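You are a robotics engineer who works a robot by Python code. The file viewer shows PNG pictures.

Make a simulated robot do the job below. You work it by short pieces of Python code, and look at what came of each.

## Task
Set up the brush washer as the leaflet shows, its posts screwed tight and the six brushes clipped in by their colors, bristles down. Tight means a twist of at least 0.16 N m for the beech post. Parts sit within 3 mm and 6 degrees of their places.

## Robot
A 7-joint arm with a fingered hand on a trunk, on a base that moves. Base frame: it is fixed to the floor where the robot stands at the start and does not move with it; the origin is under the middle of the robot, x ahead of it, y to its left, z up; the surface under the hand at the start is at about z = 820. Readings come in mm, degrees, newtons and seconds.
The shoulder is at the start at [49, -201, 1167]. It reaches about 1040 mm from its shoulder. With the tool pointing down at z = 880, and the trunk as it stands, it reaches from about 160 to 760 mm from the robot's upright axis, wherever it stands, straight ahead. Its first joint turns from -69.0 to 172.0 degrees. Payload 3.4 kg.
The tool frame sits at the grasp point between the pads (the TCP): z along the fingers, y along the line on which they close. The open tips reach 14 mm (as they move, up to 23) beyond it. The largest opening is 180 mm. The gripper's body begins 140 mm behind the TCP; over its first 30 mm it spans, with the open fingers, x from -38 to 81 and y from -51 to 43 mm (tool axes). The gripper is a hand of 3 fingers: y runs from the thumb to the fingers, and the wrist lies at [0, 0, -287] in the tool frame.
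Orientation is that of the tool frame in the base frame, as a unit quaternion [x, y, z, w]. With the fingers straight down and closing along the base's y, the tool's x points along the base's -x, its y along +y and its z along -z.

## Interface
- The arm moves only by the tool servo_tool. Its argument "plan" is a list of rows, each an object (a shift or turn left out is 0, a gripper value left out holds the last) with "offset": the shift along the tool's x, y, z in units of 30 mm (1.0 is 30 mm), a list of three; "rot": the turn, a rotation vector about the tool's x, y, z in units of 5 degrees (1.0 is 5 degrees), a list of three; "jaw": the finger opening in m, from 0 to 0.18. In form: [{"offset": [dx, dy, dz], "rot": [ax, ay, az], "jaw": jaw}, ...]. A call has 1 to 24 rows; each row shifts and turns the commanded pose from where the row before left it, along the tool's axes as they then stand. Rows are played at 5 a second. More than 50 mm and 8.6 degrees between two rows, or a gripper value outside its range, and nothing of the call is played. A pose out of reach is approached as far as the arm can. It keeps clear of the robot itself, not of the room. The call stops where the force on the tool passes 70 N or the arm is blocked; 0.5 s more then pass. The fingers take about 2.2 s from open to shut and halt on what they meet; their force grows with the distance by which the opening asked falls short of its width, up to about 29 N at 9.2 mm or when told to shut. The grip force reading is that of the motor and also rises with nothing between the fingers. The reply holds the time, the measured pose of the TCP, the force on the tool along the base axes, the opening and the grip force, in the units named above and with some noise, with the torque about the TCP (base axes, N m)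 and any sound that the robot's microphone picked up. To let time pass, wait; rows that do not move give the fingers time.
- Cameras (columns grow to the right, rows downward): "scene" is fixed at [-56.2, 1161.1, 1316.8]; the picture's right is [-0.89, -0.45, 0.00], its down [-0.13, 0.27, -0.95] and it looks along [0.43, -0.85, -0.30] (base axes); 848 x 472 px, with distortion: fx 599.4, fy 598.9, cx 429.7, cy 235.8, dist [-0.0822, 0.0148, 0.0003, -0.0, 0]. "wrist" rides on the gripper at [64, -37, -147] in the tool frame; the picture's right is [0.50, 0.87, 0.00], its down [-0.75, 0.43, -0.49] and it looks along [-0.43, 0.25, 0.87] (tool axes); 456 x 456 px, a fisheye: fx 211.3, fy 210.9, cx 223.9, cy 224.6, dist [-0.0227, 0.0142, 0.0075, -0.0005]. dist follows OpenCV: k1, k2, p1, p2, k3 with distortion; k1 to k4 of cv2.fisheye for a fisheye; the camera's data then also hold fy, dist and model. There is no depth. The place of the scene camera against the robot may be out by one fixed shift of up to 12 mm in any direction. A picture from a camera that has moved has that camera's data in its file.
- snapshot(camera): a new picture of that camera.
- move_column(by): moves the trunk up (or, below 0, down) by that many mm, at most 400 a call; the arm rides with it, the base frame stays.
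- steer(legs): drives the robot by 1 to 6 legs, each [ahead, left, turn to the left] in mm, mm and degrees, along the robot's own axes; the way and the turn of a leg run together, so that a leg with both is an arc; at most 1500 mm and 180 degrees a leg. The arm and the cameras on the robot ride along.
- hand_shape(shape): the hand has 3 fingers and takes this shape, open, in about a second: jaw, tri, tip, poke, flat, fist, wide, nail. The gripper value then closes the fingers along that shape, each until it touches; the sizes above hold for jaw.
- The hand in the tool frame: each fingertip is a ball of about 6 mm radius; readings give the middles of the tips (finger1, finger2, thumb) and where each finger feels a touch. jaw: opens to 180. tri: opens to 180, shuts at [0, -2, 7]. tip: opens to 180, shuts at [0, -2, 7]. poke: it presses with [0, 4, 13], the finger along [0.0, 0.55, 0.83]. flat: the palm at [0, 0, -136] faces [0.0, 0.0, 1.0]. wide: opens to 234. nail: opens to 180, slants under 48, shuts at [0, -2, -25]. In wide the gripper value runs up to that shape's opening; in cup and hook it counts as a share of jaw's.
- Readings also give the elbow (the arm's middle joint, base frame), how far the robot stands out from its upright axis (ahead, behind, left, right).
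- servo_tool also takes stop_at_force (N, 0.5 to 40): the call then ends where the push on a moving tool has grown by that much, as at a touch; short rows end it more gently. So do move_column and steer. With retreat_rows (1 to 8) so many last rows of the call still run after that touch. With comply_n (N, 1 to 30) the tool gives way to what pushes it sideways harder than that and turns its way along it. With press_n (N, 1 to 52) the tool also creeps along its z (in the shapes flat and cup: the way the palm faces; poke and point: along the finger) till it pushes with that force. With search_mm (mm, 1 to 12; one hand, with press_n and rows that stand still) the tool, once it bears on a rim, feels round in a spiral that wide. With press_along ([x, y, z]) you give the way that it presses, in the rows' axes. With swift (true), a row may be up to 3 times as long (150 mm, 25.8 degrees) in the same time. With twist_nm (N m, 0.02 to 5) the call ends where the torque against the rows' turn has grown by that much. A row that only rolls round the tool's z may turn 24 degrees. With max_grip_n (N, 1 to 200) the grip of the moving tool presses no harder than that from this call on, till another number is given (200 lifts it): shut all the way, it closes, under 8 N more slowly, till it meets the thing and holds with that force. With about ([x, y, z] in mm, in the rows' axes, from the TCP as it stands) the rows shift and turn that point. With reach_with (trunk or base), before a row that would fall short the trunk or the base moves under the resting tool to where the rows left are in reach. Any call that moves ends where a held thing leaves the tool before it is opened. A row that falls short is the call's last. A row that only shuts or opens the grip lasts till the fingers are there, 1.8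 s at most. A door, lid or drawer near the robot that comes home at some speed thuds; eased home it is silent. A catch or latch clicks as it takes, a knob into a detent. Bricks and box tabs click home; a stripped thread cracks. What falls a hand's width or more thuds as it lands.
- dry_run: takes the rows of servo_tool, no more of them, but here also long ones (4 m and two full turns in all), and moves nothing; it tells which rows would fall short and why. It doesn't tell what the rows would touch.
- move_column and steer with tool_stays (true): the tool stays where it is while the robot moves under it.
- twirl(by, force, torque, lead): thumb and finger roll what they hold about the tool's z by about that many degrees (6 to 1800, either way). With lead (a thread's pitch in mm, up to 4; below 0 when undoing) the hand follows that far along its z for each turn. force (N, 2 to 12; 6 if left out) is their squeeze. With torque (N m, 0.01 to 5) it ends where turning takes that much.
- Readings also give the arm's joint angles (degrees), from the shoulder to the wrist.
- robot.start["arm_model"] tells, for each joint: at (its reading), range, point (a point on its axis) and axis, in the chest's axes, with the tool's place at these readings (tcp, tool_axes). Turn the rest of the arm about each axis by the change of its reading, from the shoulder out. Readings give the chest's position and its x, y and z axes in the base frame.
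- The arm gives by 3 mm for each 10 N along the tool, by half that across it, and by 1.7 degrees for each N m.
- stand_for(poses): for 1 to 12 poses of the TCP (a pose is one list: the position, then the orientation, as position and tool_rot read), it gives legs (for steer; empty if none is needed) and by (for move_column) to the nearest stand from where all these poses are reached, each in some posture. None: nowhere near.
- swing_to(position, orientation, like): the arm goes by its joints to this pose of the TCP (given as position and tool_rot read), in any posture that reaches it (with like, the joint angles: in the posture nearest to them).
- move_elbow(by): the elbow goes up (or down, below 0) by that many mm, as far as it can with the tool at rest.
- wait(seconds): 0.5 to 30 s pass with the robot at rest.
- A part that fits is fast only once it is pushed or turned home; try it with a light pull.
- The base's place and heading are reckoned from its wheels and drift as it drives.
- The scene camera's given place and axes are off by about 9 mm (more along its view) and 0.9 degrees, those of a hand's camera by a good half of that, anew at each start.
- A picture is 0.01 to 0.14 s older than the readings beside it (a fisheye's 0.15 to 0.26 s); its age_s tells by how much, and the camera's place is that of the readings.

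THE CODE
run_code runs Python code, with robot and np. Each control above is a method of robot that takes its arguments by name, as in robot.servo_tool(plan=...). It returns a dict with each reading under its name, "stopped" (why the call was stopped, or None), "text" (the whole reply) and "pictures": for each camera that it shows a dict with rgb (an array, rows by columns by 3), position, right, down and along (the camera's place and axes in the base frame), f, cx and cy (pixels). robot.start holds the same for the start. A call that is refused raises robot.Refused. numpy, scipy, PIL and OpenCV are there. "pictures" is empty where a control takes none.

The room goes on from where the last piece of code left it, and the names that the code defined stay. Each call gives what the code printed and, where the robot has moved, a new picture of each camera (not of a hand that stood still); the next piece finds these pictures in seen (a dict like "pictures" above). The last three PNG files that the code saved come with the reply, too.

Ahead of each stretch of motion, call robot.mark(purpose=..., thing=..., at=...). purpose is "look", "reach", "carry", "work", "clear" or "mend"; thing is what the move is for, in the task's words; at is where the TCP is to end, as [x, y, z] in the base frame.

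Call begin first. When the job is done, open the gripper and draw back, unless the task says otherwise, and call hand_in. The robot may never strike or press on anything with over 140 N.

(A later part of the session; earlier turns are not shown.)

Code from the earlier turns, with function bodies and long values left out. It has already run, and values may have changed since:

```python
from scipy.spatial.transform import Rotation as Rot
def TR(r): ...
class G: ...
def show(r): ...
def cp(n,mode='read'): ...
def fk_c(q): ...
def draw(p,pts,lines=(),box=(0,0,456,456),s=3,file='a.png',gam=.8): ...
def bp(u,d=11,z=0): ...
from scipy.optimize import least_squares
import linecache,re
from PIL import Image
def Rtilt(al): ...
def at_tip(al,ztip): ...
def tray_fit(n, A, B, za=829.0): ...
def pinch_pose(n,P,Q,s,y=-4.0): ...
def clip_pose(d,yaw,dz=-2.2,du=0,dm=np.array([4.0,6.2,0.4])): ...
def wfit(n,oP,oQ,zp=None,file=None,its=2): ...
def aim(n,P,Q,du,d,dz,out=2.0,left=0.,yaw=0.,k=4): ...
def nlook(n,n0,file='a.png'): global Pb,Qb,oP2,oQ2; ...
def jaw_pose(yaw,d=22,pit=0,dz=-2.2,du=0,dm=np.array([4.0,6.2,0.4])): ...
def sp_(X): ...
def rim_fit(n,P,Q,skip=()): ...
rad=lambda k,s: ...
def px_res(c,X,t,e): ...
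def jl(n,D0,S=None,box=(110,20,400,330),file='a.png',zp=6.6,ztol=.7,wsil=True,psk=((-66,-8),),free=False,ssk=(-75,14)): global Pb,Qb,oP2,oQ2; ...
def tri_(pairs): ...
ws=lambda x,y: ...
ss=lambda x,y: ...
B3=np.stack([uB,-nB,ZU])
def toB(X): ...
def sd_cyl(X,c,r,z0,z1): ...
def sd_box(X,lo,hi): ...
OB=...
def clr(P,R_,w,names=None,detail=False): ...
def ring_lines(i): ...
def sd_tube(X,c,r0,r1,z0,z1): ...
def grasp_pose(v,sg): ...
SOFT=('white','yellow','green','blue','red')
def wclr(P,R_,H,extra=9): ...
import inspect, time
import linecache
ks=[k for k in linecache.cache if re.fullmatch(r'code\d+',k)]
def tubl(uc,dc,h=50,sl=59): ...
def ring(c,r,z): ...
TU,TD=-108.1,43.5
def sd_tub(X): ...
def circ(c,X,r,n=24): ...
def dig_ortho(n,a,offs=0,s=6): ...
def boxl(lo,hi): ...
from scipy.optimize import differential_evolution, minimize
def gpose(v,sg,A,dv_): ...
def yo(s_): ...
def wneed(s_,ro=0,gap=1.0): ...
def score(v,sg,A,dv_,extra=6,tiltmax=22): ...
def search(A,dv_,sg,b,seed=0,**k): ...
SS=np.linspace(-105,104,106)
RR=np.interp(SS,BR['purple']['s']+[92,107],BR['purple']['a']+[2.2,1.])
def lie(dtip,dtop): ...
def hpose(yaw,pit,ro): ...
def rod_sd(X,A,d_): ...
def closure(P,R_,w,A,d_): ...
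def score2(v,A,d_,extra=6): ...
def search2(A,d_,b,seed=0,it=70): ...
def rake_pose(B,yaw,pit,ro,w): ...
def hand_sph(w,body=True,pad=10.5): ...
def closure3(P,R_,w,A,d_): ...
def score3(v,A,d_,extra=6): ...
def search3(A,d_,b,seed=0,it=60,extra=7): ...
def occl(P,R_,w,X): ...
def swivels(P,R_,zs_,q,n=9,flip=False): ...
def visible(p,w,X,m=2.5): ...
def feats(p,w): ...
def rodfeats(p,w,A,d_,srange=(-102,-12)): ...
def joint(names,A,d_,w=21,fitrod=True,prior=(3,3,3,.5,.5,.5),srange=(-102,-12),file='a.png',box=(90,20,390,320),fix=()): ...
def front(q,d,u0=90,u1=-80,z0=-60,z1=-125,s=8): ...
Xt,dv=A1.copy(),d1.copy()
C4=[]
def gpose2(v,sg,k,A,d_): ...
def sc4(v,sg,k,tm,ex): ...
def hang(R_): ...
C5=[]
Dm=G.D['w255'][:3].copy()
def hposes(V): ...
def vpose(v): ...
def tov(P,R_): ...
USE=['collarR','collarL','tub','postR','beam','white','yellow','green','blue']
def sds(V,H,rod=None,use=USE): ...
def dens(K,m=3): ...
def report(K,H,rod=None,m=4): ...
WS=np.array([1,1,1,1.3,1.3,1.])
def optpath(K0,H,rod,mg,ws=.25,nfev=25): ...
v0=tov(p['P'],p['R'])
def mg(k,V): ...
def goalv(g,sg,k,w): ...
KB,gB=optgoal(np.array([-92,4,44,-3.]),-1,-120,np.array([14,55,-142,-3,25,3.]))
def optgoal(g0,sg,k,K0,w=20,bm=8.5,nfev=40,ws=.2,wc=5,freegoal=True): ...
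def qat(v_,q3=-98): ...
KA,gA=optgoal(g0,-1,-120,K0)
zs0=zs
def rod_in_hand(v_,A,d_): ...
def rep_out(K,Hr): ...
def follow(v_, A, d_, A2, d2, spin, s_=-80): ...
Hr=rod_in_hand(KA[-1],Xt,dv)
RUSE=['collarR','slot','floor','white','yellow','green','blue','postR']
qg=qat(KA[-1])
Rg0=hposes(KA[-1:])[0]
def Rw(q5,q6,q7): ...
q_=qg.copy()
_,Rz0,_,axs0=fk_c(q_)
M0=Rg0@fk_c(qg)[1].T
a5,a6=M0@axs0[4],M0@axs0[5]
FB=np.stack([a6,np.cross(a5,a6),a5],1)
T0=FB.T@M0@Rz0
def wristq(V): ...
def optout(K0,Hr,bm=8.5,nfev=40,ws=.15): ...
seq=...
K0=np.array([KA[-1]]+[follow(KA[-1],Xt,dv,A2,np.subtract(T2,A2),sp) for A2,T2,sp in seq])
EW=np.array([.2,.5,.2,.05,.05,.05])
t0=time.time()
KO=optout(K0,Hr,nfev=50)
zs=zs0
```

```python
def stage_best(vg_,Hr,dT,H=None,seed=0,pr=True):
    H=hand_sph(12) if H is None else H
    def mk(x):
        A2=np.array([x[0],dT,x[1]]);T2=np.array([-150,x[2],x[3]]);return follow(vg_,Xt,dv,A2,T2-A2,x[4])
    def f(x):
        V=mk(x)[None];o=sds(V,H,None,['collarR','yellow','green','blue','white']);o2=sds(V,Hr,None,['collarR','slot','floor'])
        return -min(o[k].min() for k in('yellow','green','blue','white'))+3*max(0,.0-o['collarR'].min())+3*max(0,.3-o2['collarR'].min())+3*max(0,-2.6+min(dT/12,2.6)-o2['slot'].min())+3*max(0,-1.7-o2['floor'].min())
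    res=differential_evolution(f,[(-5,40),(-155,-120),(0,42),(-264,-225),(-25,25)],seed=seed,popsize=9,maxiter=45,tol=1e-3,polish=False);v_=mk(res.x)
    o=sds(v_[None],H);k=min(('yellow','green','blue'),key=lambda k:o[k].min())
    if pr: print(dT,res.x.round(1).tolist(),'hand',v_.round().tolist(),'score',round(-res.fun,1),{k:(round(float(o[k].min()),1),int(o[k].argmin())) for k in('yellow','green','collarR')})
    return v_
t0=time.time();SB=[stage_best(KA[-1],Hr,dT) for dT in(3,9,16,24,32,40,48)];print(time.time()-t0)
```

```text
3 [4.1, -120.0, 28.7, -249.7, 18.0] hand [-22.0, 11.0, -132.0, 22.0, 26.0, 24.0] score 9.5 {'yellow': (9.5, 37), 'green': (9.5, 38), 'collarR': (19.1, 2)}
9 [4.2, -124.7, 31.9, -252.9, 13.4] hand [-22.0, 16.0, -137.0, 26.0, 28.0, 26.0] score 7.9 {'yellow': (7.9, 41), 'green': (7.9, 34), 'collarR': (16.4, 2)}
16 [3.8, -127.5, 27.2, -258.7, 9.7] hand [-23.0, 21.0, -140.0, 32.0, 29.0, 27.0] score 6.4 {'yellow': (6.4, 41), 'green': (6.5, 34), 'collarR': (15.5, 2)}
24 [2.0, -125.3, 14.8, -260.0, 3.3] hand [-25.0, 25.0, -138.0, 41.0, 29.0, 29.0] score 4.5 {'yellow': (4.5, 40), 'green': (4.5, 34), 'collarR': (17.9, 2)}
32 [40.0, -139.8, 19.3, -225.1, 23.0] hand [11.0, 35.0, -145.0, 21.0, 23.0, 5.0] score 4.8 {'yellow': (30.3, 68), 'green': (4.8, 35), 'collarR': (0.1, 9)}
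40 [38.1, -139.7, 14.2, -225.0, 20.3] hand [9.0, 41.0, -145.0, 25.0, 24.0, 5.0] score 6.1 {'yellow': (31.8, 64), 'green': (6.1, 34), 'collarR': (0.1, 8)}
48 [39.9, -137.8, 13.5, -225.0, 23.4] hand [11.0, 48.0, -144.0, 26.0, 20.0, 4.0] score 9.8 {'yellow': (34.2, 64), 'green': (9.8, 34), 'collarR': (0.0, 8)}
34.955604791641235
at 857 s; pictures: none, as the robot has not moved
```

```python
def stage_best(vg_,Hr,dT,ub=(-5,24),H=None,seed=0):
    H=hand_sph(12) if H is None else H
    def mk(x):
        A2=np.array([x[0],dT,x[1]]);T2=np.array([-150,x[2],x[3]]);return follow(vg_,Xt,dv,A2,T2-A2,x[4])
    def f(x):
        V=mk(x)[None];o=sds(V,H,None,['collarR','yellow','green','blue','white']);o2=sds(V,Hr,None,['collarR','slot','floor'])
        return -min(o[k].min() for k in('yellow','green','blue','white'))+3*max(0,.0-o['collarR'].min())+3*max(0,.3-o2['collarR'].min())+3*max(0,-2.6+min(dT/12,2.6)-o2['slot'].min())+3*max(0,-1.7-o2['floor'].min())
    res=differential_evolution(f,[ub,(-155,-122),(0,42),(-264,-215),(-25,35)],seed=seed,popsize=8,maxiter=35,tol=1e-3,polish=False);v_=mk(res.x)
    o=sds(v_[None],H)
    print('  ',dT,res.x.round().tolist(),'hand',v_.round().tolist(),'score',round(-res.fun,1),{k:(round(float(o[k].min()),1),int(o[k].argmin())) for k in('yellow','green','blue','collarR') if o[k].min()<12})
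    return v_
def v3(v): R_=hpose(*v[:3]);return tov(Xt+dv*v[3]-R_@v[4:7],R_)
FAM={'s3#0':v3(C4[0]),'s3#1':v3(C4[1]),'s3#3':v3(C4[3]),'s3#4':v3(C4[4]),'B':KB[-1],'c6':tov(*gpose2(*C5[6],Xt,dv))}
t0=time.time()
for nm,vg_ in FAM.items():
    print(nm,vg_.round(),clr(*vpose(vg_),14,detail=True));Hr_=rod_in_hand(vg_,Xt,dv)
    for dT in(10,20,30,40): stage_best(vg_,Hr_,dT)
print(time.time()-t0)
```

```text
s3#0 [   8.   11. -153.   -1.   48.  -63.] {'collarR': -0.5, 'green': 5.8, 'blue': 7.0, 'yellow': 12.7}
   10 [21.0, -147.0, 20.0, -256.0, -20.0] hand [9.0, 17.0, -148.0, 22.0, 60.0, -56.0] score 9.3 {'yellow': (9.3, 87), 'green': (9.3, 68), 'blue': (9.5, 40), 'collarR': (8.1, 2)}
   20 [19.0, -142.0, 16.0, -255.0, -25.0] hand [7.0, 26.0, -143.0, 32.0, 61.0, -52.0] score 3.3 {'yellow': (3.5, 86), 'green': (3.3, 67)}
   30 [-1.0, -123.0, 13.0, -260.0, 35.0] hand [-7.0, 38.0, -132.0, -5.0, 11.0, -52.0] score 6.5 {'yellow': (8.6, 62), 'green': (6.5, 62), 'collarR': (2.0, 9)}
   40 [-1.0, -124.0, 10.0, -260.0, 35.0] hand [-8.0, 47.0, -134.0, -2.0, 9.0, -53.0] score 10.8 {'green': (10.8, 62), 'collarR': (0.7, 8)}
s3#1 [   0.   12. -160.  -17.   44.  -65.] {'collarR': -2.5, 'green': 4.5, 'blue': 6.1, 'yellow': 8.6}
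   10 [9.0, -135.0, 24.0, -259.0, 16.0] hand [-6.0, 19.0, -148.0, -15.0, 28.0, -56.0] score 9.8 {'yellow': (9.9, 67), 'green': (9.9, 68), 'blue': (9.8, 43), 'collarR': (0.0, 11)}
   20 [9.0, -134.0, 29.0, -260.0, 11.0] hand [-6.0, 29.0, -147.0, -11.0, 31.0, -56.0] score 12.1 {'collarR': (0.1, 8)}
   30 [10.0, -134.0, 14.0, -261.0, 6.0] hand [-7.0, 36.0, -147.0, -3.0, 31.0, -56.0] score 13.6 {'collarR': (0.1, 8)}
   40 [6.0, -131.0, 14.0, -260.0, 13.0] hand [-10.0, 45.0, -145.0, -3.0, 24.0, -54.0] score 17.6 {'collarR': (0.0, 7)}
s3#3 [  -2.    9. -156.  -12.   54.   -5.] {'collarR': -0.8, 'green': 7.2, 'blue': 8.0, 'yellow': 13.0}
   10 [23.0, -130.0, 33.0, -264.0, 2.0] hand [4.0, 18.0, -137.0, -4.0, 49.0, 3.0] score 7.7 {'green': (7.7, 45), 'blue': (7.7, 48)}
   20 [22.0, -137.0, 15.0, -255.0, -12.0] hand [1.0, 23.0, -142.0, 7.0, 57.0, -1.0] score 6.7 {'yellow': (7.2, 69), 'green': (6.7, 37), 'blue': (6.7, 48)}
   30 [23.0, -135.0, 19.0, -254.0, -23.0] hand [2.0, 31.0, -140.0, 18.0, 65.0, 2.0] score 5.0 {'yellow': (5.0, 69), 'green': (5.0, 37), 'blue': (5.0, 48)}
   40 [24.0, -138.0, 13.0, -243.0, -17.0] hand [3.0, 40.0, -141.0, 10.0, 58.0, -8.0] score 4.4 {'green': (4.4, 37), 'blue': (4.6, 44)}
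s3#4 [ -18.   10. -164.   33.   48.   25.] {'collarR': -4.7, 'green': 6.0, 'yellow': 6.4, 'white': 11.4}
   10 [7.0, -123.0, 32.0, -258.0, 10.0] hand [-25.0, 18.0, -141.0, 29.0, 34.0, 23.0] score 7.7 {'yellow': (7.8, 41), 'green': (7.7, 38), 'collarR': (11.5, 2)}
   20 [4.0, -127.0, 29.0, -260.0, 30.0] hand [-28.0, 28.0, -147.0, 15.0, 19.0, 14.0] score 8.0 {'yellow': (8.0, 35), 'green': (8.0, 37), 'collarR': (1.1, 11)}
   30 [5.0, -129.0, 13.0, -261.0, 20.0] hand [-28.0, 32.0, -148.0, 28.0, 22.0, 15.0] score 9.8 {'yellow': (10.8, 35), 'green': (9.8, 34), 'collarR': (0.6, 8)}
   40 [1.0, -127.0, 11.0, -260.0, 23.0] hand [-31.0, 40.0, -147.0, 28.0, 18.0, 14.0] score 13.0 {'collarR': (0.1, 8)}
B [   3.    6. -152.    5.   43.   -1.] {'collarR': -2.4, 'green': 7.4, 'blue': 7.5, 'yellow': 9.5}
   10 [24.0, -137.0, 32.0, -264.0, 0.0] hand [10.0, 15.0, -138.0, 11.0, 39.0, 2.0] score 7.6 {'yellow': (7.6, 69), 'green': (7.6, 40), 'blue': (7.6, 45)}
   20 [24.0, -142.0, 15.0, -249.0, -7.0] hand [9.0, 22.0, -142.0, 19.0, 43.0, -2.0] score 6.8 {'yellow': (6.9, 70), 'green': (6.8, 37), 'blue': (6.8, 42)}
   30 [24.0, -139.0, 15.0, -245.0, -16.0] hand [9.0, 31.0, -138.0, 27.0, 48.0, 0.0] score 5.2 {'yellow': (5.3, 69), 'green': (5.2, 35), 'blue': (6.3, 38)}
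   40 [24.0, -138.0, 12.0, -242.0, -19.0] hand [9.0, 39.0, -138.0, 31.0, 49.0, -1.0] score 6.6 {'yellow': (10.0, 69), 'green': (6.6, 35), 'blue': (6.9, 38)}
c6 [   5.   10. -154.   10.   52.  -57.] {'collarR': -2.2, 'blue': 5.4, 'yellow': 5.6, 'green': 13.3}
   10 [24.0, -145.0, 28.0, -249.0, -12.0] hand [11.0, 18.0, -147.0, 24.0, 59.0, -54.0] score 8.6 {'yellow': (8.8, 86), 'green': (8.6, 68), 'blue': (8.7, 40), 'collarR': (9.2, 2)}
   20 [4.0, -128.0, 28.0, -260.0, 14.0] hand [-6.0, 29.0, -135.0, 10.0, 34.0, -54.0] score 5.2 {'yellow': (5.3, 65), 'green': (5.2, 64)}
   30 [-0.0, -123.0, 16.0, -260.0, 35.0] hand [-9.0, 37.0, -132.0, 1.0, 15.0, -53.0] score 6.8 {'yellow': (6.9, 62), 'green': (6.8, 62), 'collarR': (4.2, 8)}
   40 [-2.0, -123.0, 11.0, -260.0, 35.0] hand [-11.0, 46.0, -133.0, 5.0, 12.0, -53.0] score 11.1 {'yellow': (11.7, 62), 'green': (11.1, 62), 'collarR': (4.8, 8)}
65.42513632774353
at 857 s; pictures: none, as the robot has not moved
```

```python
for n,q in G.pics.items():
    if 'tp' in q and q['tp'][2]<843.5: print(n,np.round(q['tp'],1),np.round(q['tR'][:,2],2),np.round(q.get('tips'),1).tolist())
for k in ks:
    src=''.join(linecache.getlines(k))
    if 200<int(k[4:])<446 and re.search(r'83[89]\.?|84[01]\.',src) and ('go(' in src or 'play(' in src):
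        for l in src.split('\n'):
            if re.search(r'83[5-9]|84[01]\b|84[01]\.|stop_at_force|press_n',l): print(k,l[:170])
```

```text
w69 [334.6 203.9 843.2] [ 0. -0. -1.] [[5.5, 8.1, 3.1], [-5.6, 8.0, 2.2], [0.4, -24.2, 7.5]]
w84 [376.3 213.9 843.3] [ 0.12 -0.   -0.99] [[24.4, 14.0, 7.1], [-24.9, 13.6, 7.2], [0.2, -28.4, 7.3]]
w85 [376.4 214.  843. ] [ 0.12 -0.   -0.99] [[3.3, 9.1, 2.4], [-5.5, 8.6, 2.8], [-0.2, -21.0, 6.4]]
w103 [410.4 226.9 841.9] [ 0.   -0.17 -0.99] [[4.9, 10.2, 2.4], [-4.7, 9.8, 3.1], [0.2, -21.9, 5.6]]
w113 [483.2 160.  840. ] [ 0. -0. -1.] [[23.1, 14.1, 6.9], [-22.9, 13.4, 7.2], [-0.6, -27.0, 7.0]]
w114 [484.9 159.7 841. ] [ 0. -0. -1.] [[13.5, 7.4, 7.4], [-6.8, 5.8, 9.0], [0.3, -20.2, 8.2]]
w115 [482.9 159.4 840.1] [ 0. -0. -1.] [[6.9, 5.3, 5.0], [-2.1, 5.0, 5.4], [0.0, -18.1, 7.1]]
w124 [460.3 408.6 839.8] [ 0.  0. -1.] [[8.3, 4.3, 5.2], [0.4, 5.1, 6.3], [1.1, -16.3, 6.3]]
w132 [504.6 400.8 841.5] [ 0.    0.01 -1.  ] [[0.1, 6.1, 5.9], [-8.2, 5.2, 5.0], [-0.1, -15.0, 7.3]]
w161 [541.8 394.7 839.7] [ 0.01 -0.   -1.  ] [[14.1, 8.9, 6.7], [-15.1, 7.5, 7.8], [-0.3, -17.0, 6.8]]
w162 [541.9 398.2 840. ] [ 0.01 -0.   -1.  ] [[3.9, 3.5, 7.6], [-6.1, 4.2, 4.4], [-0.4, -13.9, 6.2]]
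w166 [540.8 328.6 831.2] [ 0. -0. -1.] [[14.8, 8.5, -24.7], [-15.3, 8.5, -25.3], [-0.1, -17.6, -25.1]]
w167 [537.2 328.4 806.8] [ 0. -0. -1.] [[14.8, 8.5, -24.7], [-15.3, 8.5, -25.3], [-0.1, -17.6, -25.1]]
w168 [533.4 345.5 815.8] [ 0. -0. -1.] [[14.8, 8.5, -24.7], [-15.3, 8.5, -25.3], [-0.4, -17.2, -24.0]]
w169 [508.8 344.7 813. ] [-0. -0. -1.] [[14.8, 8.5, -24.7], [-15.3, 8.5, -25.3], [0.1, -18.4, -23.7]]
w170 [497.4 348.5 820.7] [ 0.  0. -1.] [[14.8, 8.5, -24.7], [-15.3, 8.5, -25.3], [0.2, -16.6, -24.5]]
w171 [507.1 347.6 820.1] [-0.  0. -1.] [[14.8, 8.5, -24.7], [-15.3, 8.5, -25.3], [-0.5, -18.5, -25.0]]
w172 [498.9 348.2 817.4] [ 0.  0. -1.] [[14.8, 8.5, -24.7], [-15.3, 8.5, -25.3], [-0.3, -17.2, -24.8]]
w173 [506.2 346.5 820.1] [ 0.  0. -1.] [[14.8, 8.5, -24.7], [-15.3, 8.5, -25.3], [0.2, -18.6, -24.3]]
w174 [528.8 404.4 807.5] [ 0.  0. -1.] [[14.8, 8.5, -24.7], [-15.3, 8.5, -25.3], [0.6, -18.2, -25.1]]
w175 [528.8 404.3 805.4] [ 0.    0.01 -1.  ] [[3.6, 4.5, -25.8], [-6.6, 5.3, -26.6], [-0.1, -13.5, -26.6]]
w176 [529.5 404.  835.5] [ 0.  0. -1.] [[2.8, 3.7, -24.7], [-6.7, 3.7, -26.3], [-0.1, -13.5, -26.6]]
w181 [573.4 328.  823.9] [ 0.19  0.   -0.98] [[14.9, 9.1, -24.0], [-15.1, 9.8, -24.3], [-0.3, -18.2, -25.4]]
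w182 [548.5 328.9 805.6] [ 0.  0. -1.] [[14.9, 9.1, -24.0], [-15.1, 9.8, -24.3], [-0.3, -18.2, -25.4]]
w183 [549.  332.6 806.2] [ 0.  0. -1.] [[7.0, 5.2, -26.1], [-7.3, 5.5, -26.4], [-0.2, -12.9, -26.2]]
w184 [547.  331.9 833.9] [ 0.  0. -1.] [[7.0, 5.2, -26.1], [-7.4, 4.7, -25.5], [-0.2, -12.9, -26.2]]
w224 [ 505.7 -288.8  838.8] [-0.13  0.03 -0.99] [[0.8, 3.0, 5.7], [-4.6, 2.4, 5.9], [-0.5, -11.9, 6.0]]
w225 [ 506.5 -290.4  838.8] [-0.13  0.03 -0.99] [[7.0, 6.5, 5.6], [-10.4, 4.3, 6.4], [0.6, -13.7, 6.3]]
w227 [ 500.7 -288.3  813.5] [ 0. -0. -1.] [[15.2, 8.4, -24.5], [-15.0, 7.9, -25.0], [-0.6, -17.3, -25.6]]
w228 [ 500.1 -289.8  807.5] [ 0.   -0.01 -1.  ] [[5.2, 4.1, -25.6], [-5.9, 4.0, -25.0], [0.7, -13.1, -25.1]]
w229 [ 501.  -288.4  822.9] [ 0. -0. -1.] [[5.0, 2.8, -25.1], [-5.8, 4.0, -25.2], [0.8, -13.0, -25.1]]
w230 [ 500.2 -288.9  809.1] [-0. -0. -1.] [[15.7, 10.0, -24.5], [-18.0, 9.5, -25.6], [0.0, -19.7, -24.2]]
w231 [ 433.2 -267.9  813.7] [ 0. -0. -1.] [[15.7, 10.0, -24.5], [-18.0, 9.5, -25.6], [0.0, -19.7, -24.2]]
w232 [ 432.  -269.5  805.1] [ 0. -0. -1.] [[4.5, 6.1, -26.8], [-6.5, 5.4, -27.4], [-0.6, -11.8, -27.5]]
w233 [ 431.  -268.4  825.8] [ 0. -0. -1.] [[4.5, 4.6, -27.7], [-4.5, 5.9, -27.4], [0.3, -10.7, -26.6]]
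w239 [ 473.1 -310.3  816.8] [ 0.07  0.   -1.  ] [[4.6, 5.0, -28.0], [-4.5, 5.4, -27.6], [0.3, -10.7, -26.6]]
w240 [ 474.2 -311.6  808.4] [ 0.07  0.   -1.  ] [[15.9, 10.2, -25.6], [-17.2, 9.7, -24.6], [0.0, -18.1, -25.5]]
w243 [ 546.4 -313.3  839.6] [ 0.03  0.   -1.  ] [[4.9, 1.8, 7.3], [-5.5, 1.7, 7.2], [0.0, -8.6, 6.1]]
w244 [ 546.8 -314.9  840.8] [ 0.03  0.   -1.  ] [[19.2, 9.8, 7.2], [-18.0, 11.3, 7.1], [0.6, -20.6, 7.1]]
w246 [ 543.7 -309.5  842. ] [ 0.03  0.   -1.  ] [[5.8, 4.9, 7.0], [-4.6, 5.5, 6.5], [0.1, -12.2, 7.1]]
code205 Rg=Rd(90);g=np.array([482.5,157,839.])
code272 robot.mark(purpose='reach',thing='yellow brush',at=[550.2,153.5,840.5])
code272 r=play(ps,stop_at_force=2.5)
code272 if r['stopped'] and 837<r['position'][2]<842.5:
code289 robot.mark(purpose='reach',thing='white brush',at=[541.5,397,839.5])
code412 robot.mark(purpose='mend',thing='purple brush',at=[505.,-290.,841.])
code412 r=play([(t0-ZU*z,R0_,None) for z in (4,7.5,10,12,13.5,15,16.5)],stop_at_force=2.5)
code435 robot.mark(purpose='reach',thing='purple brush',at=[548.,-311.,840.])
at 857 s; pictures: none, as the robot has not moved
```

```python
ims=[draw(cp(n),[],[],box=(120,130,340,320),s=4,file=None,gam=.7) for n in('w227','w232','w161','w224')]
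Image.fromarray(np.concatenate([np.concatenate(ims[:2],1),np.concatenate(ims[2:],1)],0)).save('a.png')
```

```text
at 857 s; pictures: a.png
```

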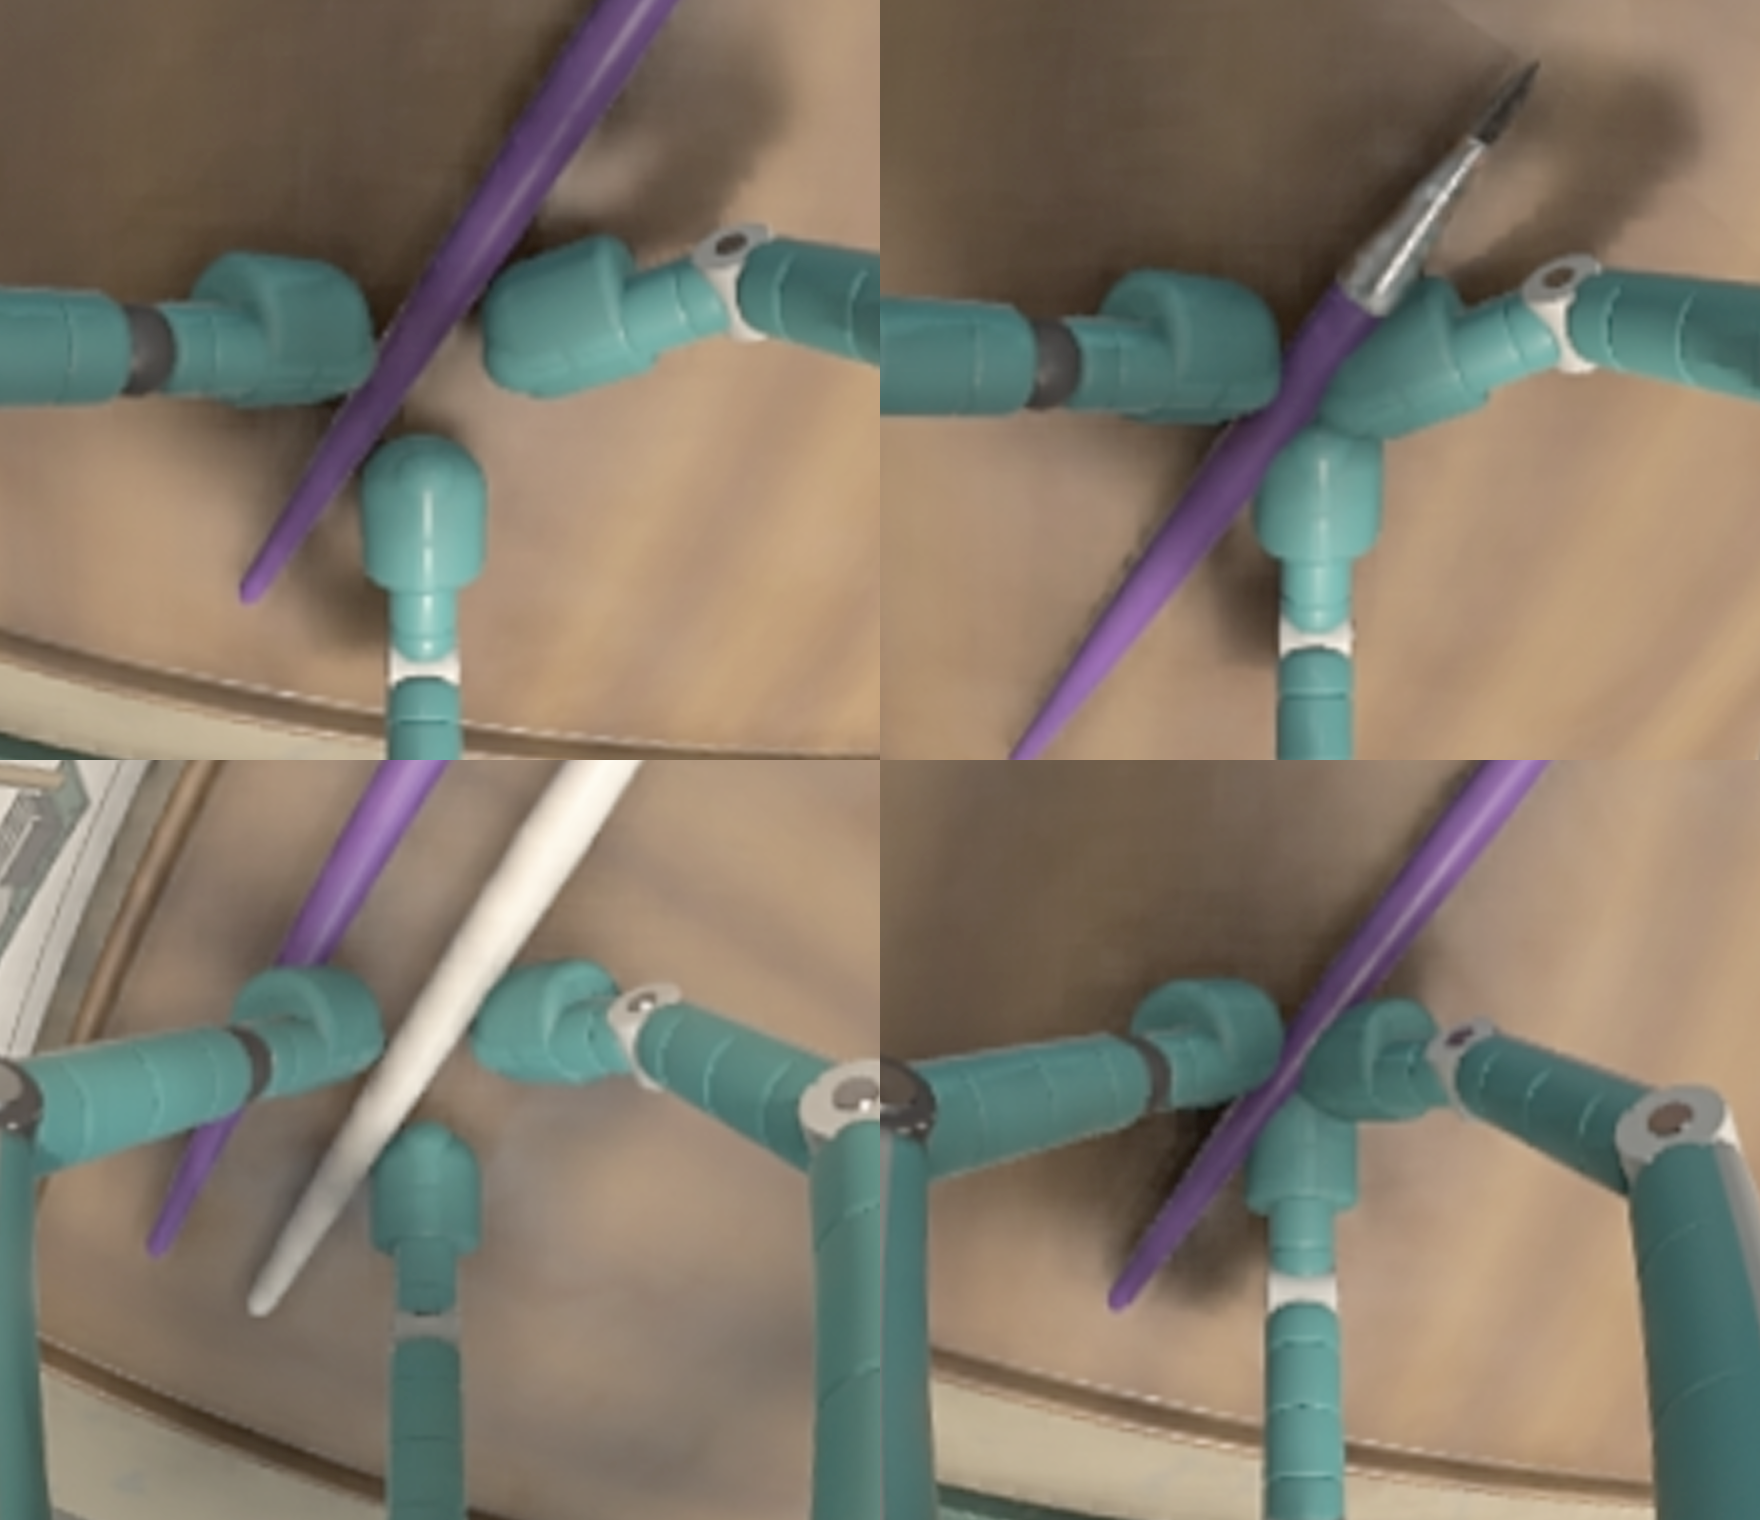

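```python
_HC={}
def hand_sph(w,body=True,pad=10.5):
    key=(round(w*2)/2,body,pad>=10)
    if key in _HC: return _HC[key]
    w=key[0];r_=w/2+6;o=[];f=np.clip((r_-19.6)/76.4,-.2,1);hw=5.2 if pad>=10 else 0.
    for a,K0,J0 in(([.866,.5],(60.3,-71),(45.6,-21)),([-.866,.5],(60.3,-71),(45.6,-21)),([0,-1],(61.8,-69),(39.6,-26))):
        K=np.array(K0)*(1-f)+np.array([80,-80])*f;J=np.array(J0)*(1-f)+np.array([94,-31])*f;T=np.array([r_,7.]);e=(J-T)/np.linalg.norm(J-T)
        L=[(T,0,6.2)]+[(T+e*l,s*hw*g,6.3) for l,g in((2.5,.7),(7,1),(12,1),(17,1)) for s in(1,-1)]+[(T+e*l,0,6.3) for l in(8,16,24,31)]
        L+=[(J+(K-J)*g,0,6.8+.3*g) for g in np.arange(8)/8]+[(K+(np.array([32,-143])-K)*g,0,7.5+g) for g in np.arange(10)/10]
        for q_,l,rr in L: o.append([a[0]*q_[0]-a[1]*l,a[1]*q_[0]+a[0]*l,q_[1],rr])
    if body: o+=[[0,0,z,44] for z in(-175,-200,-230,-265,-290)]+[[68,-39,-152,18],[45,-26,-175,18]]
    _HC[key]=np.array(o);return _HC[key]
p=cp('w252');H=hand_sph(27.2,False)
draw(p,[],[circ(p,p['P']+p['R']@h[:3],h[3]) for h in H if h[2]>-40],box=(130,165,310,295),s=7,file='a.png',gam=.7)
def sc4(v,sg,k,tm,ex):
    P,R_=gpose2(v,sg,k,Xt,dv);w=wneed(v[0],v[3],1.6);H=np.r_[hand_sph(w),hand_sph(wneed(v[0],0,-.5),False)]
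    tilt=abs(np.degrees(np.arcsin(R_[:,2]@dv)));X=toB(P+H[:,:3]@R_.T)
    return -min(float((OB[kk](X)-H[:,3]).min())-(ex if kk in SOFT else 0) for kk in USE)+max(0,tilt-tm)*.5
t0=time.time();C6=[]
for sg,k,sb,yb in((-1,-120,(-85,-55),(10,50)),(-1,-120,(-55,-25),(0,60)),(-1,-120,(-93,-70),(-20,15)),(1,0,(-90,-70),(-15,35)),(1,0,(-70,-50),(-15,35)),(1,0,(-50,-25),(0,55)),(1,0,(-50,-25),(55,90))):
    res=differential_evolution(lambda v:sc4(v,sg,k,14,7.5),[sb,yb,(0,70),(-6,6),(7,7.8)],seed=1,popsize=9,maxiter=35,tol=1e-3,polish=False);v=res.x
    P,R_=gpose2(v,sg,k,Xt,dv);w=wneed(v[0],v[3],1.6);C6.append((v,sg,k))
    print(len(C6)-1,sg,k,v.round(1).tolist(),'hand',hang(R_).round(),'w',round(w,1),'tilt',round(float(np.degrees(np.arcsin(R_[:,2]@dv))),1),'score',round(-res.fun,1),{a:b for a,b in clr(P,R_,w,detail=True).items() if a!='slot'})
print(time.time()-t0)
```

```text
0 -1 -120 [-80.2, 34.0, 42.4, 5.9, 7.7] hand [34. 42. 31.] w 18.6 tilt -5.5 score -0.8 {'collarR': 0.4, 'yellow': 6.7, 'green': 7.0, 'white': 18.3}
1 -1 -120 [-51.2, 6.6, 48.3, 4.0, 7.5] hand [ 7. 48. 10.] w 20.0 tilt 12.1 score -6.6 {'collarR': -6.6, 'green': 1.0, 'yellow': 12.9, 'tub': 14.6}
2 -1 -120 [-92.9, -2.8, 41.5, 1.5, 7.1] hand [-3. 41.  3.] w 16.1 tilt 13.8 score -0.1 {'collarR': 1.3, 'blue': 7.4, 'green': 7.7, 'yellow': 18.3}
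3 1 0 [-90.0, 5.3, 50.7, -5.7, 7.8] hand [  5.  51. -61.] w 17.7 tilt 14.1 score -0.6 {'collarR': -0.5, 'yellow': 7.1, 'blue': 9.4, 'green': 13.3}
4 1 0 [-60.0, 35.0, 56.4, -5.1, 7.8] hand [ 35.  56. -39.] w 19.8 tilt 5.7 score -4.6 {'collarR': -3.5, 'yellow': 3.4, 'white': 10.6, 'green': 12.5}
5 1 0 [-39.5, 19.0, 47.2, -4.4, 7.2] hand [ 19.  47. -50.] w 20.8 tilt 5.0 score -6.5 {'collarR': -6.5, 'tub': -2.5, 'yellow': 3.0}
6 1 0 [-33.4, 75.2, 48.4, 0.4, 7.8] hand [75. 48. -1.] w 19.7 tilt -9.1 score -3.1 {'postR': -3.1, 'tub': -3.1, 'collarR': -3.0}
27.610256671905518
at 857 s; pictures: a.png
```

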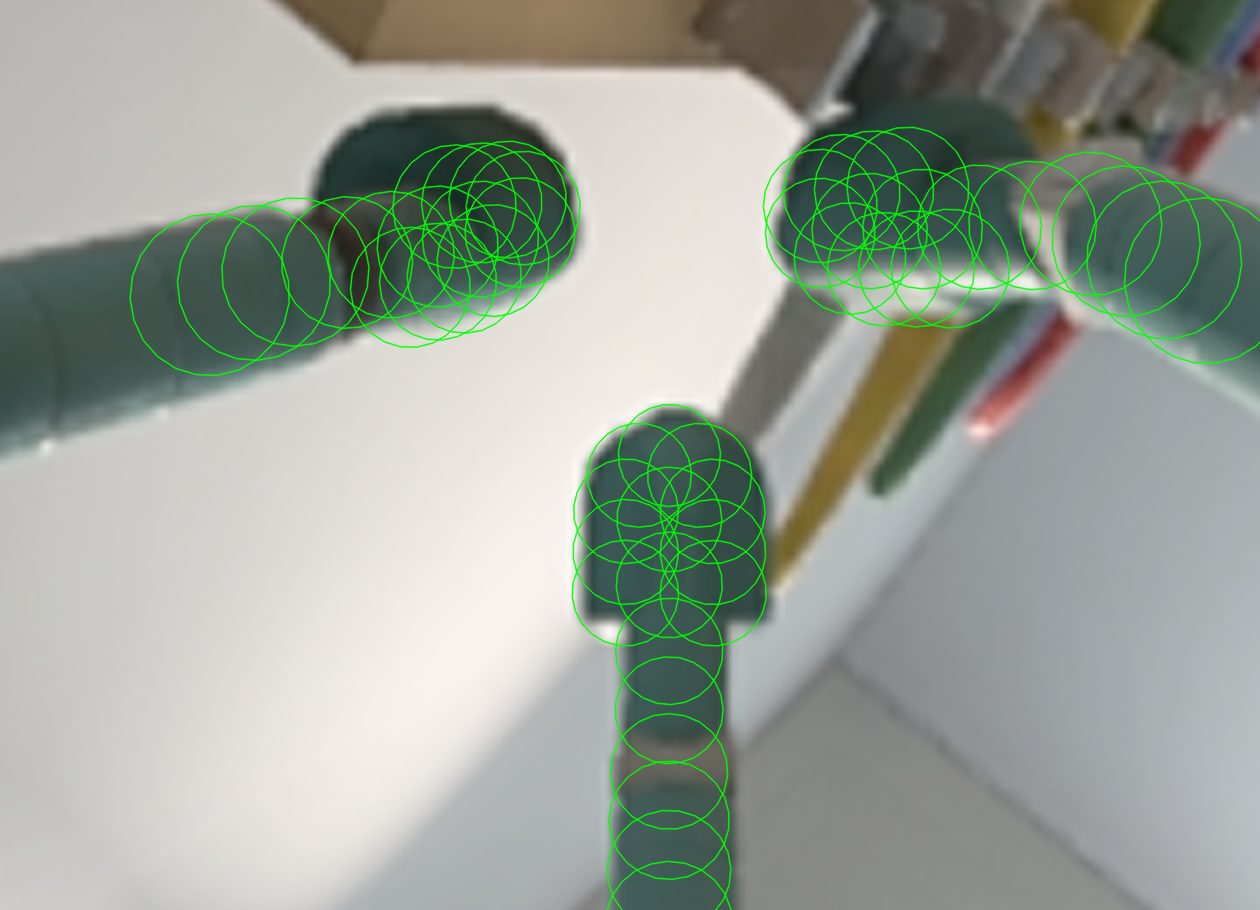

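```python
_HC={}
def hand_sph(w,body=True,pad=10.5):
    key=(round(w*4)/4,body,pad)
    if key in _HC: return _HC[key]
    w=key[0];r_=w/2+6;o=[];f=np.clip((r_-19.6)/76.4,-.2,1)
    def chain(K0,J0):
        K=np.array(K0)*(1-f)+np.array([80,-80])*f;J=np.array(J0)*(1-f)+np.array([94,-31])*f;T=np.array([r_,7.])
        e=(J-T)/np.linalg.norm(J-T);b=np.array([-e[1],e[0]])*(pad-6.3)
        return np.array([[*T,6.2],[*(T+e*7+b),pad],[*(T+e*14+b),pad],[*(T+e*26),6.3],[*J,6.8],[*K,7.3],[32,-143,8.5]])
    fi=chain((60.3,-71),(45.6,-21));th=chain((61.8,-69),(39.6,-26))
    for a,ch in(([.866,.5],fi),([-.866,.5],fi),([0,-1],th)):
        for i,k in enumerate((2,2,2,2,10,12)):
            for g in np.arange(k)/k: q_=ch[i]*(1-g)+ch[i+1]*g;o.append([a[0]*q_[0],a[1]*q_[0],q_[1],q_[2]])
    if body: o+=[[0,0,z,44] for z in(-175,-200,-230,-265,-290)]+[[68,-39,-152,18],[45,-26,-175,18]]
    _HC[key]=np.array(o);return _HC[key]
def clr2(P,R_,ws):
    H=np.concatenate([hand_sph(w) for w in ws]);Hs=np.concatenate([hand_sph(w,False,6.5) for w in ws]);X=toB(P+H[:,:3]@R_.T)
    o={kk:float((OB[kk](X)-H[:,3]).min()) for kk in('collarR','tub','white','yellow','green','blue')};o['slim']=float((OB['collarR'](toB(P+Hs[:,:3]@R_.T))-Hs[:,3]).min());return o
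def sc4(v,sg,k,tm):
    P,R_=gpose2(v,sg,k,Xt,dv);o=clr2(P,R_,(wneed(v[0],v[3],1.6),wneed(v[0],0,-.5)));tilt=abs(np.degrees(np.arcsin(R_[:,2]@dv)))
    return -min(o[kk] for kk in('white','yellow','green','blue'))+3*max(0,.8-o['slim'])+3*max(0,-3-o['collarR'])+3*max(0,1-o['tub'])+max(0,tilt-tm)*.6
t0=time.time();C6=[]
for sg,k,sb,yb,tm in((1,0,(-90,-85),(-25,35),10),(1,0,(-90,-85),(-25,35),16),(1,0,(-83,-78),(-25,35),16),(1,0,(-83,-78),(-25,35),22),(1,0,(-75,-65),(-25,35),18),(-1,-120,(-78,-73),(10,50),12),(-1,-120,(-72,-66),(10,50),12),(-1,-120,(-65,-55),(10,50),12)):
    res=differential_evolution(lambda v:sc4(v,sg,k,tm),[sb,yb,(10,70),(-6,6),(7,7.8)],seed=2,popsize=9,maxiter=35,tol=1e-3,polish=False);v=res.x
    P,R_=gpose2(v,sg,k,Xt,dv);w=wneed(v[0],v[3],1.6);C6.append((v,sg,k))
    print(len(C6)-1,sg,k,v.round(1).tolist(),'hand',hang(R_).round(),'w',round(w,1),'tilt',round(float(np.degrees(np.arcsin(R_[:,2]@dv))),1),'score',round(-res.fun,1),{a:round(b,1) for a,b in clr2(P,R_,(w,10)).items() if b<12})
print(time.time()-t0)
```

```text
0 1 0 [-90.0, 1.4, 54.0, -5.9, 7.8] hand [  1.  54. -65.] w 17.8 tilt 17.9 score 1.4 {'collarR': -3.0, 'yellow': 11.9, 'green': 7.6, 'blue': 6.7, 'slim': 0.6}
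1 1 0 [-90.0, 1.4, 54.0, -5.9, 7.8] hand [  1.  54. -65.] w 17.8 tilt 17.9 score 5.0 {'collarR': -3.0, 'yellow': 11.8, 'green': 7.7, 'blue': 6.7, 'slim': 0.6}
2 1 0 [-83.0, -10.4, 64.5, -2.0, 7.8] hand [-10.  64. -74.] w 17.0 tilt 27.8 score -11.0 {'collarR': -3.0, 'green': -1.8, 'blue': -1.9, 'slim': 0.1}
3 1 0 [-83.0, -14.1, 47.3, 0.2, 7.8] hand [-14.  47. -67.] w 16.5 tilt 23.7 score -6.9 {'collarR': -4.0, 'yellow': 7.3, 'green': 6.9, 'blue': 7.0, 'slim': -2.5}
4 1 0 [-75.0, -24.8, 43.3, 5.8, 7.8] hand [-25.  43. -66.] w 19.0 tilt 29.3 score -23.2 {'collarR': -4.9, 'yellow': 4.3, 'green': 7.6, 'blue': 4.7, 'slim': -4.9}
5 -1 -120 [-78.0, 29.5, 54.9, 5.9, 7.8] hand [30. 55. 28.] w 18.8 tilt 6.3 score 1.5 {'collarR': -1.2, 'white': 5.5, 'yellow': 5.4, 'green': 5.2, 'slim': -0.4}
6 -1 -120 [-71.9, 26.1, 57.0, 5.9, 7.8] hand [26. 57. 25.] w 19.3 tilt 9.1 score -10.4 {'collarR': -3.8, 'white': 5.8, 'yellow': 5.9, 'green': 5.9, 'slim': -3.7}
7 -1 -120 [-58.9, 19.8, 52.8, 5.9, 7.1] hand [20. 53. 20.] w 20.2 tilt 8.6 score -26.1 {'collarR': -8.7, 'yellow': 9.1, 'green': 9.0, 'slim': -7.5}
31.31623911857605
at 857 s; pictures: none, as the robot has not moved
```

```python
def rodpts(V,dev,Hr,c0):
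    # rod spheres in beam axes; dev: turn of the rod in the hand about two axes square to it (degrees)
    ax=Hr[-1,:3]-Hr[0,:3];ax/=np.linalg.norm(ax);b1=np.array([0,0,1.]);b1-=ax*(ax@b1);b1/=np.linalg.norm(b1);b2=np.cross(ax,b1)
    Q=Rot.from_rotvec(np.radians(dev[:,:1]*b1+dev[:,1:]*b2)).as_matrix();L=np.einsum('nij,kj->nki',Q,Hr[:,:3]-c0)+c0
    return V[:,None,:3]+np.einsum('nij,nkj->nki',hposes(V),L)
def dens2(K,m=4): return np.r_[(K[:-1,None]*(1-np.arange(m)/m)[None,:,None]+K[1:,None]*(np.arange(m)/m)[None,:,None]).reshape(-1,K.shape[1]),K[-1:]]
def optout2(K0,Hr,c0,dTs,bm=8.,nfev=50,ws=.12,wd=.25):
    H=hand_sph(11);X0=rodpts(K0[:1,:6],K0[:1,6:],Hr,c0);i0={k:(OB[k](X0)-Hr[:,3]).min() for k in RUSE}
    def res(x):
        K=np.r_[K0[:1],x.reshape(-1,8)];V=dens2(K,3);o=sds(V[:,:6],H,None,['collarR','yellow','green','blue','white']);dist=np.linalg.norm(V[:,:3]-K[0,:3],axis=1);r=[]
        for kk,v in o.items():
            m=bm+.04*dist if kk in SOFT else -2+.15*dist.clip(0,35)
            e=np.maximum(0,m[:,None]-v).max(1);r.append(e*(1+e*.7) if kk in SOFT else e*4)
        X=rodpts(V[:,:6],V[:,6:],Hr,c0)
        for kk in('collarR','slot','floor'):
            m=np.minimum(min(i0[kk],0)+.06*dist,0 if kk=='slot' else 1.);r.append(np.maximum(0,m[:,None]-(OB[kk](X)-Hr[:,3])).max(1)*5)
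        r+=[(X[::3,0,1][1:]-dTs)*2,K[:,6:].ravel()*wd,np.maximum(0,np.hypot(K[:,6],K[:,7])-9)*3,np.maximum(0,K[:,3]-K[:,4]-14)*.7]
        return np.concatenate(r+[(np.diff(K[:,:6],2,0)*WS).ravel()*ws,(np.diff(K[:,:6],1,0)*WS).ravel()*.1])
    s=least_squares(res,K0[1:].ravel(),max_nfev=nfev,x_scale=1.);K=np.r_[K0[:1],s.x.reshape(-1,8)];print('cost',round(s.cost,1));rep2(K,Hr,c0);return K
def rep2(K,Hr,c0):
    V=dens2(K,4);o=sds(V[:,:6],hand_sph(11));X=rodpts(V[:,:6],V[:,6:],Hr,c0);o2={k:OB[k](X)-Hr[:,3] for k in RUSE}
    for i in range(len(K)):
        a,b=max(0,i*4-3),i*4+1;f=lambda o,n:dict(sorted({k:round(float(v[a:b].min()),1) for k,v in o.items()}.items(),key=lambda t:t[1])[:n])
        print(K[i].round(1).tolist(),f(o,3),'rod',f(o2,2),X[i*4][[0,-1]].round().tolist())
vgA=KA[-1].copy();Hr=rod_in_hand(vgA,Xt,dv);c0=Hr[np.argmin(np.linalg.norm(Hr[:,:2],axis=1)),:3]
seq=[((10,1,-140),(-153,38,-261),6),((6,7,-130),(-153,33,-258),11),((4,14,-128),(-153,28,-258),12),((3,21,-128),(-153,22,-259),12),((3,28,-129),(-153,16,-259),14),((2,36,-129),(-153,12,-259),14),((-1,45,-126),(-152,8,-259),14),((-10,55,-115),(-152,6,-258),10)]
K0=np.array([np.r_[vgA,0,0]]+[np.r_[follow(vgA,Xt,dv,A2,np.subtract(T2,A2),sp),0,0] for A2,T2,sp in seq])
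t0=time.time();KO=optout2(K0,Hr,c0,np.array([s[0][1] for s in seq]));print(time.time()-t0)
```

```text
cost 1789.1
[-11.1, 7.6, -159.7, 33.1, 42.9, 30.1, 0.0, 0.0] {'collarR': -1.6, 'green': 6.5, 'yellow': 7.1} rod {'slot': -2.6, 'floor': -1.7} [[15.0, 1.0, -152.0], [-155.0, 41.0, -264.0]]
[-16.7, 8.9, -150.2, 28.9, 36.7, 28.1, -0.0, 0.0] {'collarR': -0.3, 'green': 6.7, 'yellow': 7.1} rod {'slot': -2.6, 'floor': -1.5} [[9.0, 2.0, -141.0], [-155.0, 38.0, -262.0]]
[-20.4, 13.9, -141.6, 27.2, 30.8, 26.6, 0.1, 0.1] {'collarR': 6.0, 'yellow': 7.6, 'green': 7.9} rod {'slot': -1.7, 'floor': 0.1} [[5.0, 7.0, -131.0], [-155.0, 34.0, -260.0]]
[-22.2, 18.9, -140.2, 28.6, 28.2, 26.0, 0.4, 0.3] {'green': 7.1, 'yellow': 7.3, 'collarR': 12.6} rod {'slot': -1.3, 'floor': -0.3} [[3.0, 13.0, -129.0], [-155.0, 30.0, -262.0]]
[-23.0, 23.3, -141.2, 30.9, 26.1, 25.4, -0.2, -0.0] {'green': 5.7, 'yellow': 6.5, 'collarR': 14.4} rod {'slot': -2.3, 'floor': -1.2} [[2.0, 19.0, -130.0], [-156.0, 23.0, -263.0]]
[-24.3, 28.8, -143.2, 32.6, 21.9, 23.3, -1.5, 0.5] {'green': 5.4, 'yellow': 6.9, 'collarR': 9.9} rod {'slot': -3.1, 'floor': -2.1} [[1.0, 27.0, -132.0], [-157.0, 9.0, -264.0]]
[-26.0, 36.9, -142.7, 35.0, 19.5, 21.9, -1.2, 0.3] {'green': 5.4, 'yellow': 8.0, 'collarR': 8.2} rod {'slot': -3.1, 'floor': -1.9} [[-1.0, 37.0, -131.0], [-157.0, 6.0, -263.0]]
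[-27.5, 44.1, -139.1, 37.4, 18.0, 21.4, -0.2, 0.0] {'green': 6.5, 'collarR': 9.1, 'yellow': 10.3} rod {'slot': -2.4, 'floor': -1.0} [[-2.0, 45.0, -127.0], [-154.0, 7.0, -262.0]]
[-35.6, 51.4, -129.8, 43.2, 17.3, 24.3, 0.1, -0.0] {'green': 9.9, 'yellow': 12.7, 'collarR': 13.5} rod {'slot': -0.5, 'floor': 0.8} [[-11.0, 54.0, -116.0], [-153.0, 7.0, -259.0]]
24.689315795898438
at 857 s; pictures: none, as the robot has not moved
```

```python
robot.mark(purpose='mend',thing='purple brush',at=[float(x) for x in vpose(KA[0])[0]-Dm])
def mg(k,V): return np.full(len(V),15. if k in SOFT else 9.)
vs=np.array([-29,60,-139,24,33,30.])
K0=np.linspace(v0,vs,7);K0[1:-1,1]+=[5,8,9,8,4];K0[1:-1,3]=[4,11,17,21,23]
K1=optpath(K0,hand_sph(21),None,mg,ws=.6);report(K1,hand_sph(21))
r=robot.move_column(by=-190,tool_stays=True);show(r);G.last=r;print(r['elbow'],r['chest position'],r.get('heard'));zs=r['chest position'][2];G.cmd=TR(r)
print([qat(v_).tolist() for v_ in K1])
```

```text
[-15.0, 58.8, -132.1, -3.4, 37.2, -49.6] {'collarR': 10.4, 'green': 14.5, 'yellow': 15.9, 'blue': 32.0}
[-20.6, 64.6, -133.2, 1.8, 36.4, -37.2] {'collarR': 9.0, 'green': 14.5, 'yellow': 17.7, 'blue': 33.5}
[-25.6, 68.4, -133.9, 6.6, 35.6, -24.1] {'collarR': 8.8, 'green': 15.0, 'yellow': 24.9, 'blue': 40.1}
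[-29.5, 69.9, -134.9, 11.1, 34.8, -10.5] {'collarR': 9.0, 'green': 15.7, 'yellow': 30.7, 'tub': 41.7}
[-31.6, 69.0, -136.3, 15.4, 33.9, 3.3] {'collarR': 8.9, 'green': 16.3, 'yellow': 29.3, 'tub': 43.0}
[-31.6, 65.7, -137.8, 19.7, 33.3, 16.9] {'collarR': 8.9, 'green': 15.6, 'yellow': 23.4, 'tub': 45.3}
[-29.0, 60.0, -139.0, 24.0, 33.0, 30.0] {'collarR': 10.1, 'green': 12.7, 'yellow': 15.9, 'tub': 41.7}
t 860.0 p [ 706.2 -242.3  965.2] z [ 0.811 -0.016 -0.585] y [-0.436  0.65  -0.622] F [-0.2, 0.3, 0.7] T [0.03, 0.0, -0.04] open 20.4 gf 0.1 stop None
   q [117.5, 50.2, -85.1, 121.3, -126.4, 81.9, 113.2] tips [[15.2, 7.8, 8.2], [-14.9, 7.8, 8.0], [0.3, -18.2, 8.4]] {}
[368.1, -581.6, 1125.2] [95.5, -102.5, 1064.8] None
[[127.0, 50.0, -98.0, 120.0, -122.0, 74.0, 116.0], [127.0, 55.0, -98.0, 122.0, -121.0, 68.0, 122.0], [126.0, 59.0, -98.0, 122.0, -120.0, 62.0, 128.0], [125.0, 63.0, -98.0, 122.0, -118.0, 57.0, 135.0], [124.0, 66.0, -98.0, 121.0, -115.0, 51.0, 142.0], [122.0, 67.0, -98.0, 119.0, -111.0, 46.0, 147.0], [121.0, 68.0, -98.0, 116.0, -106.0, 42.0, 150.0]]
at 860 s; pictures: scene, wrist
```

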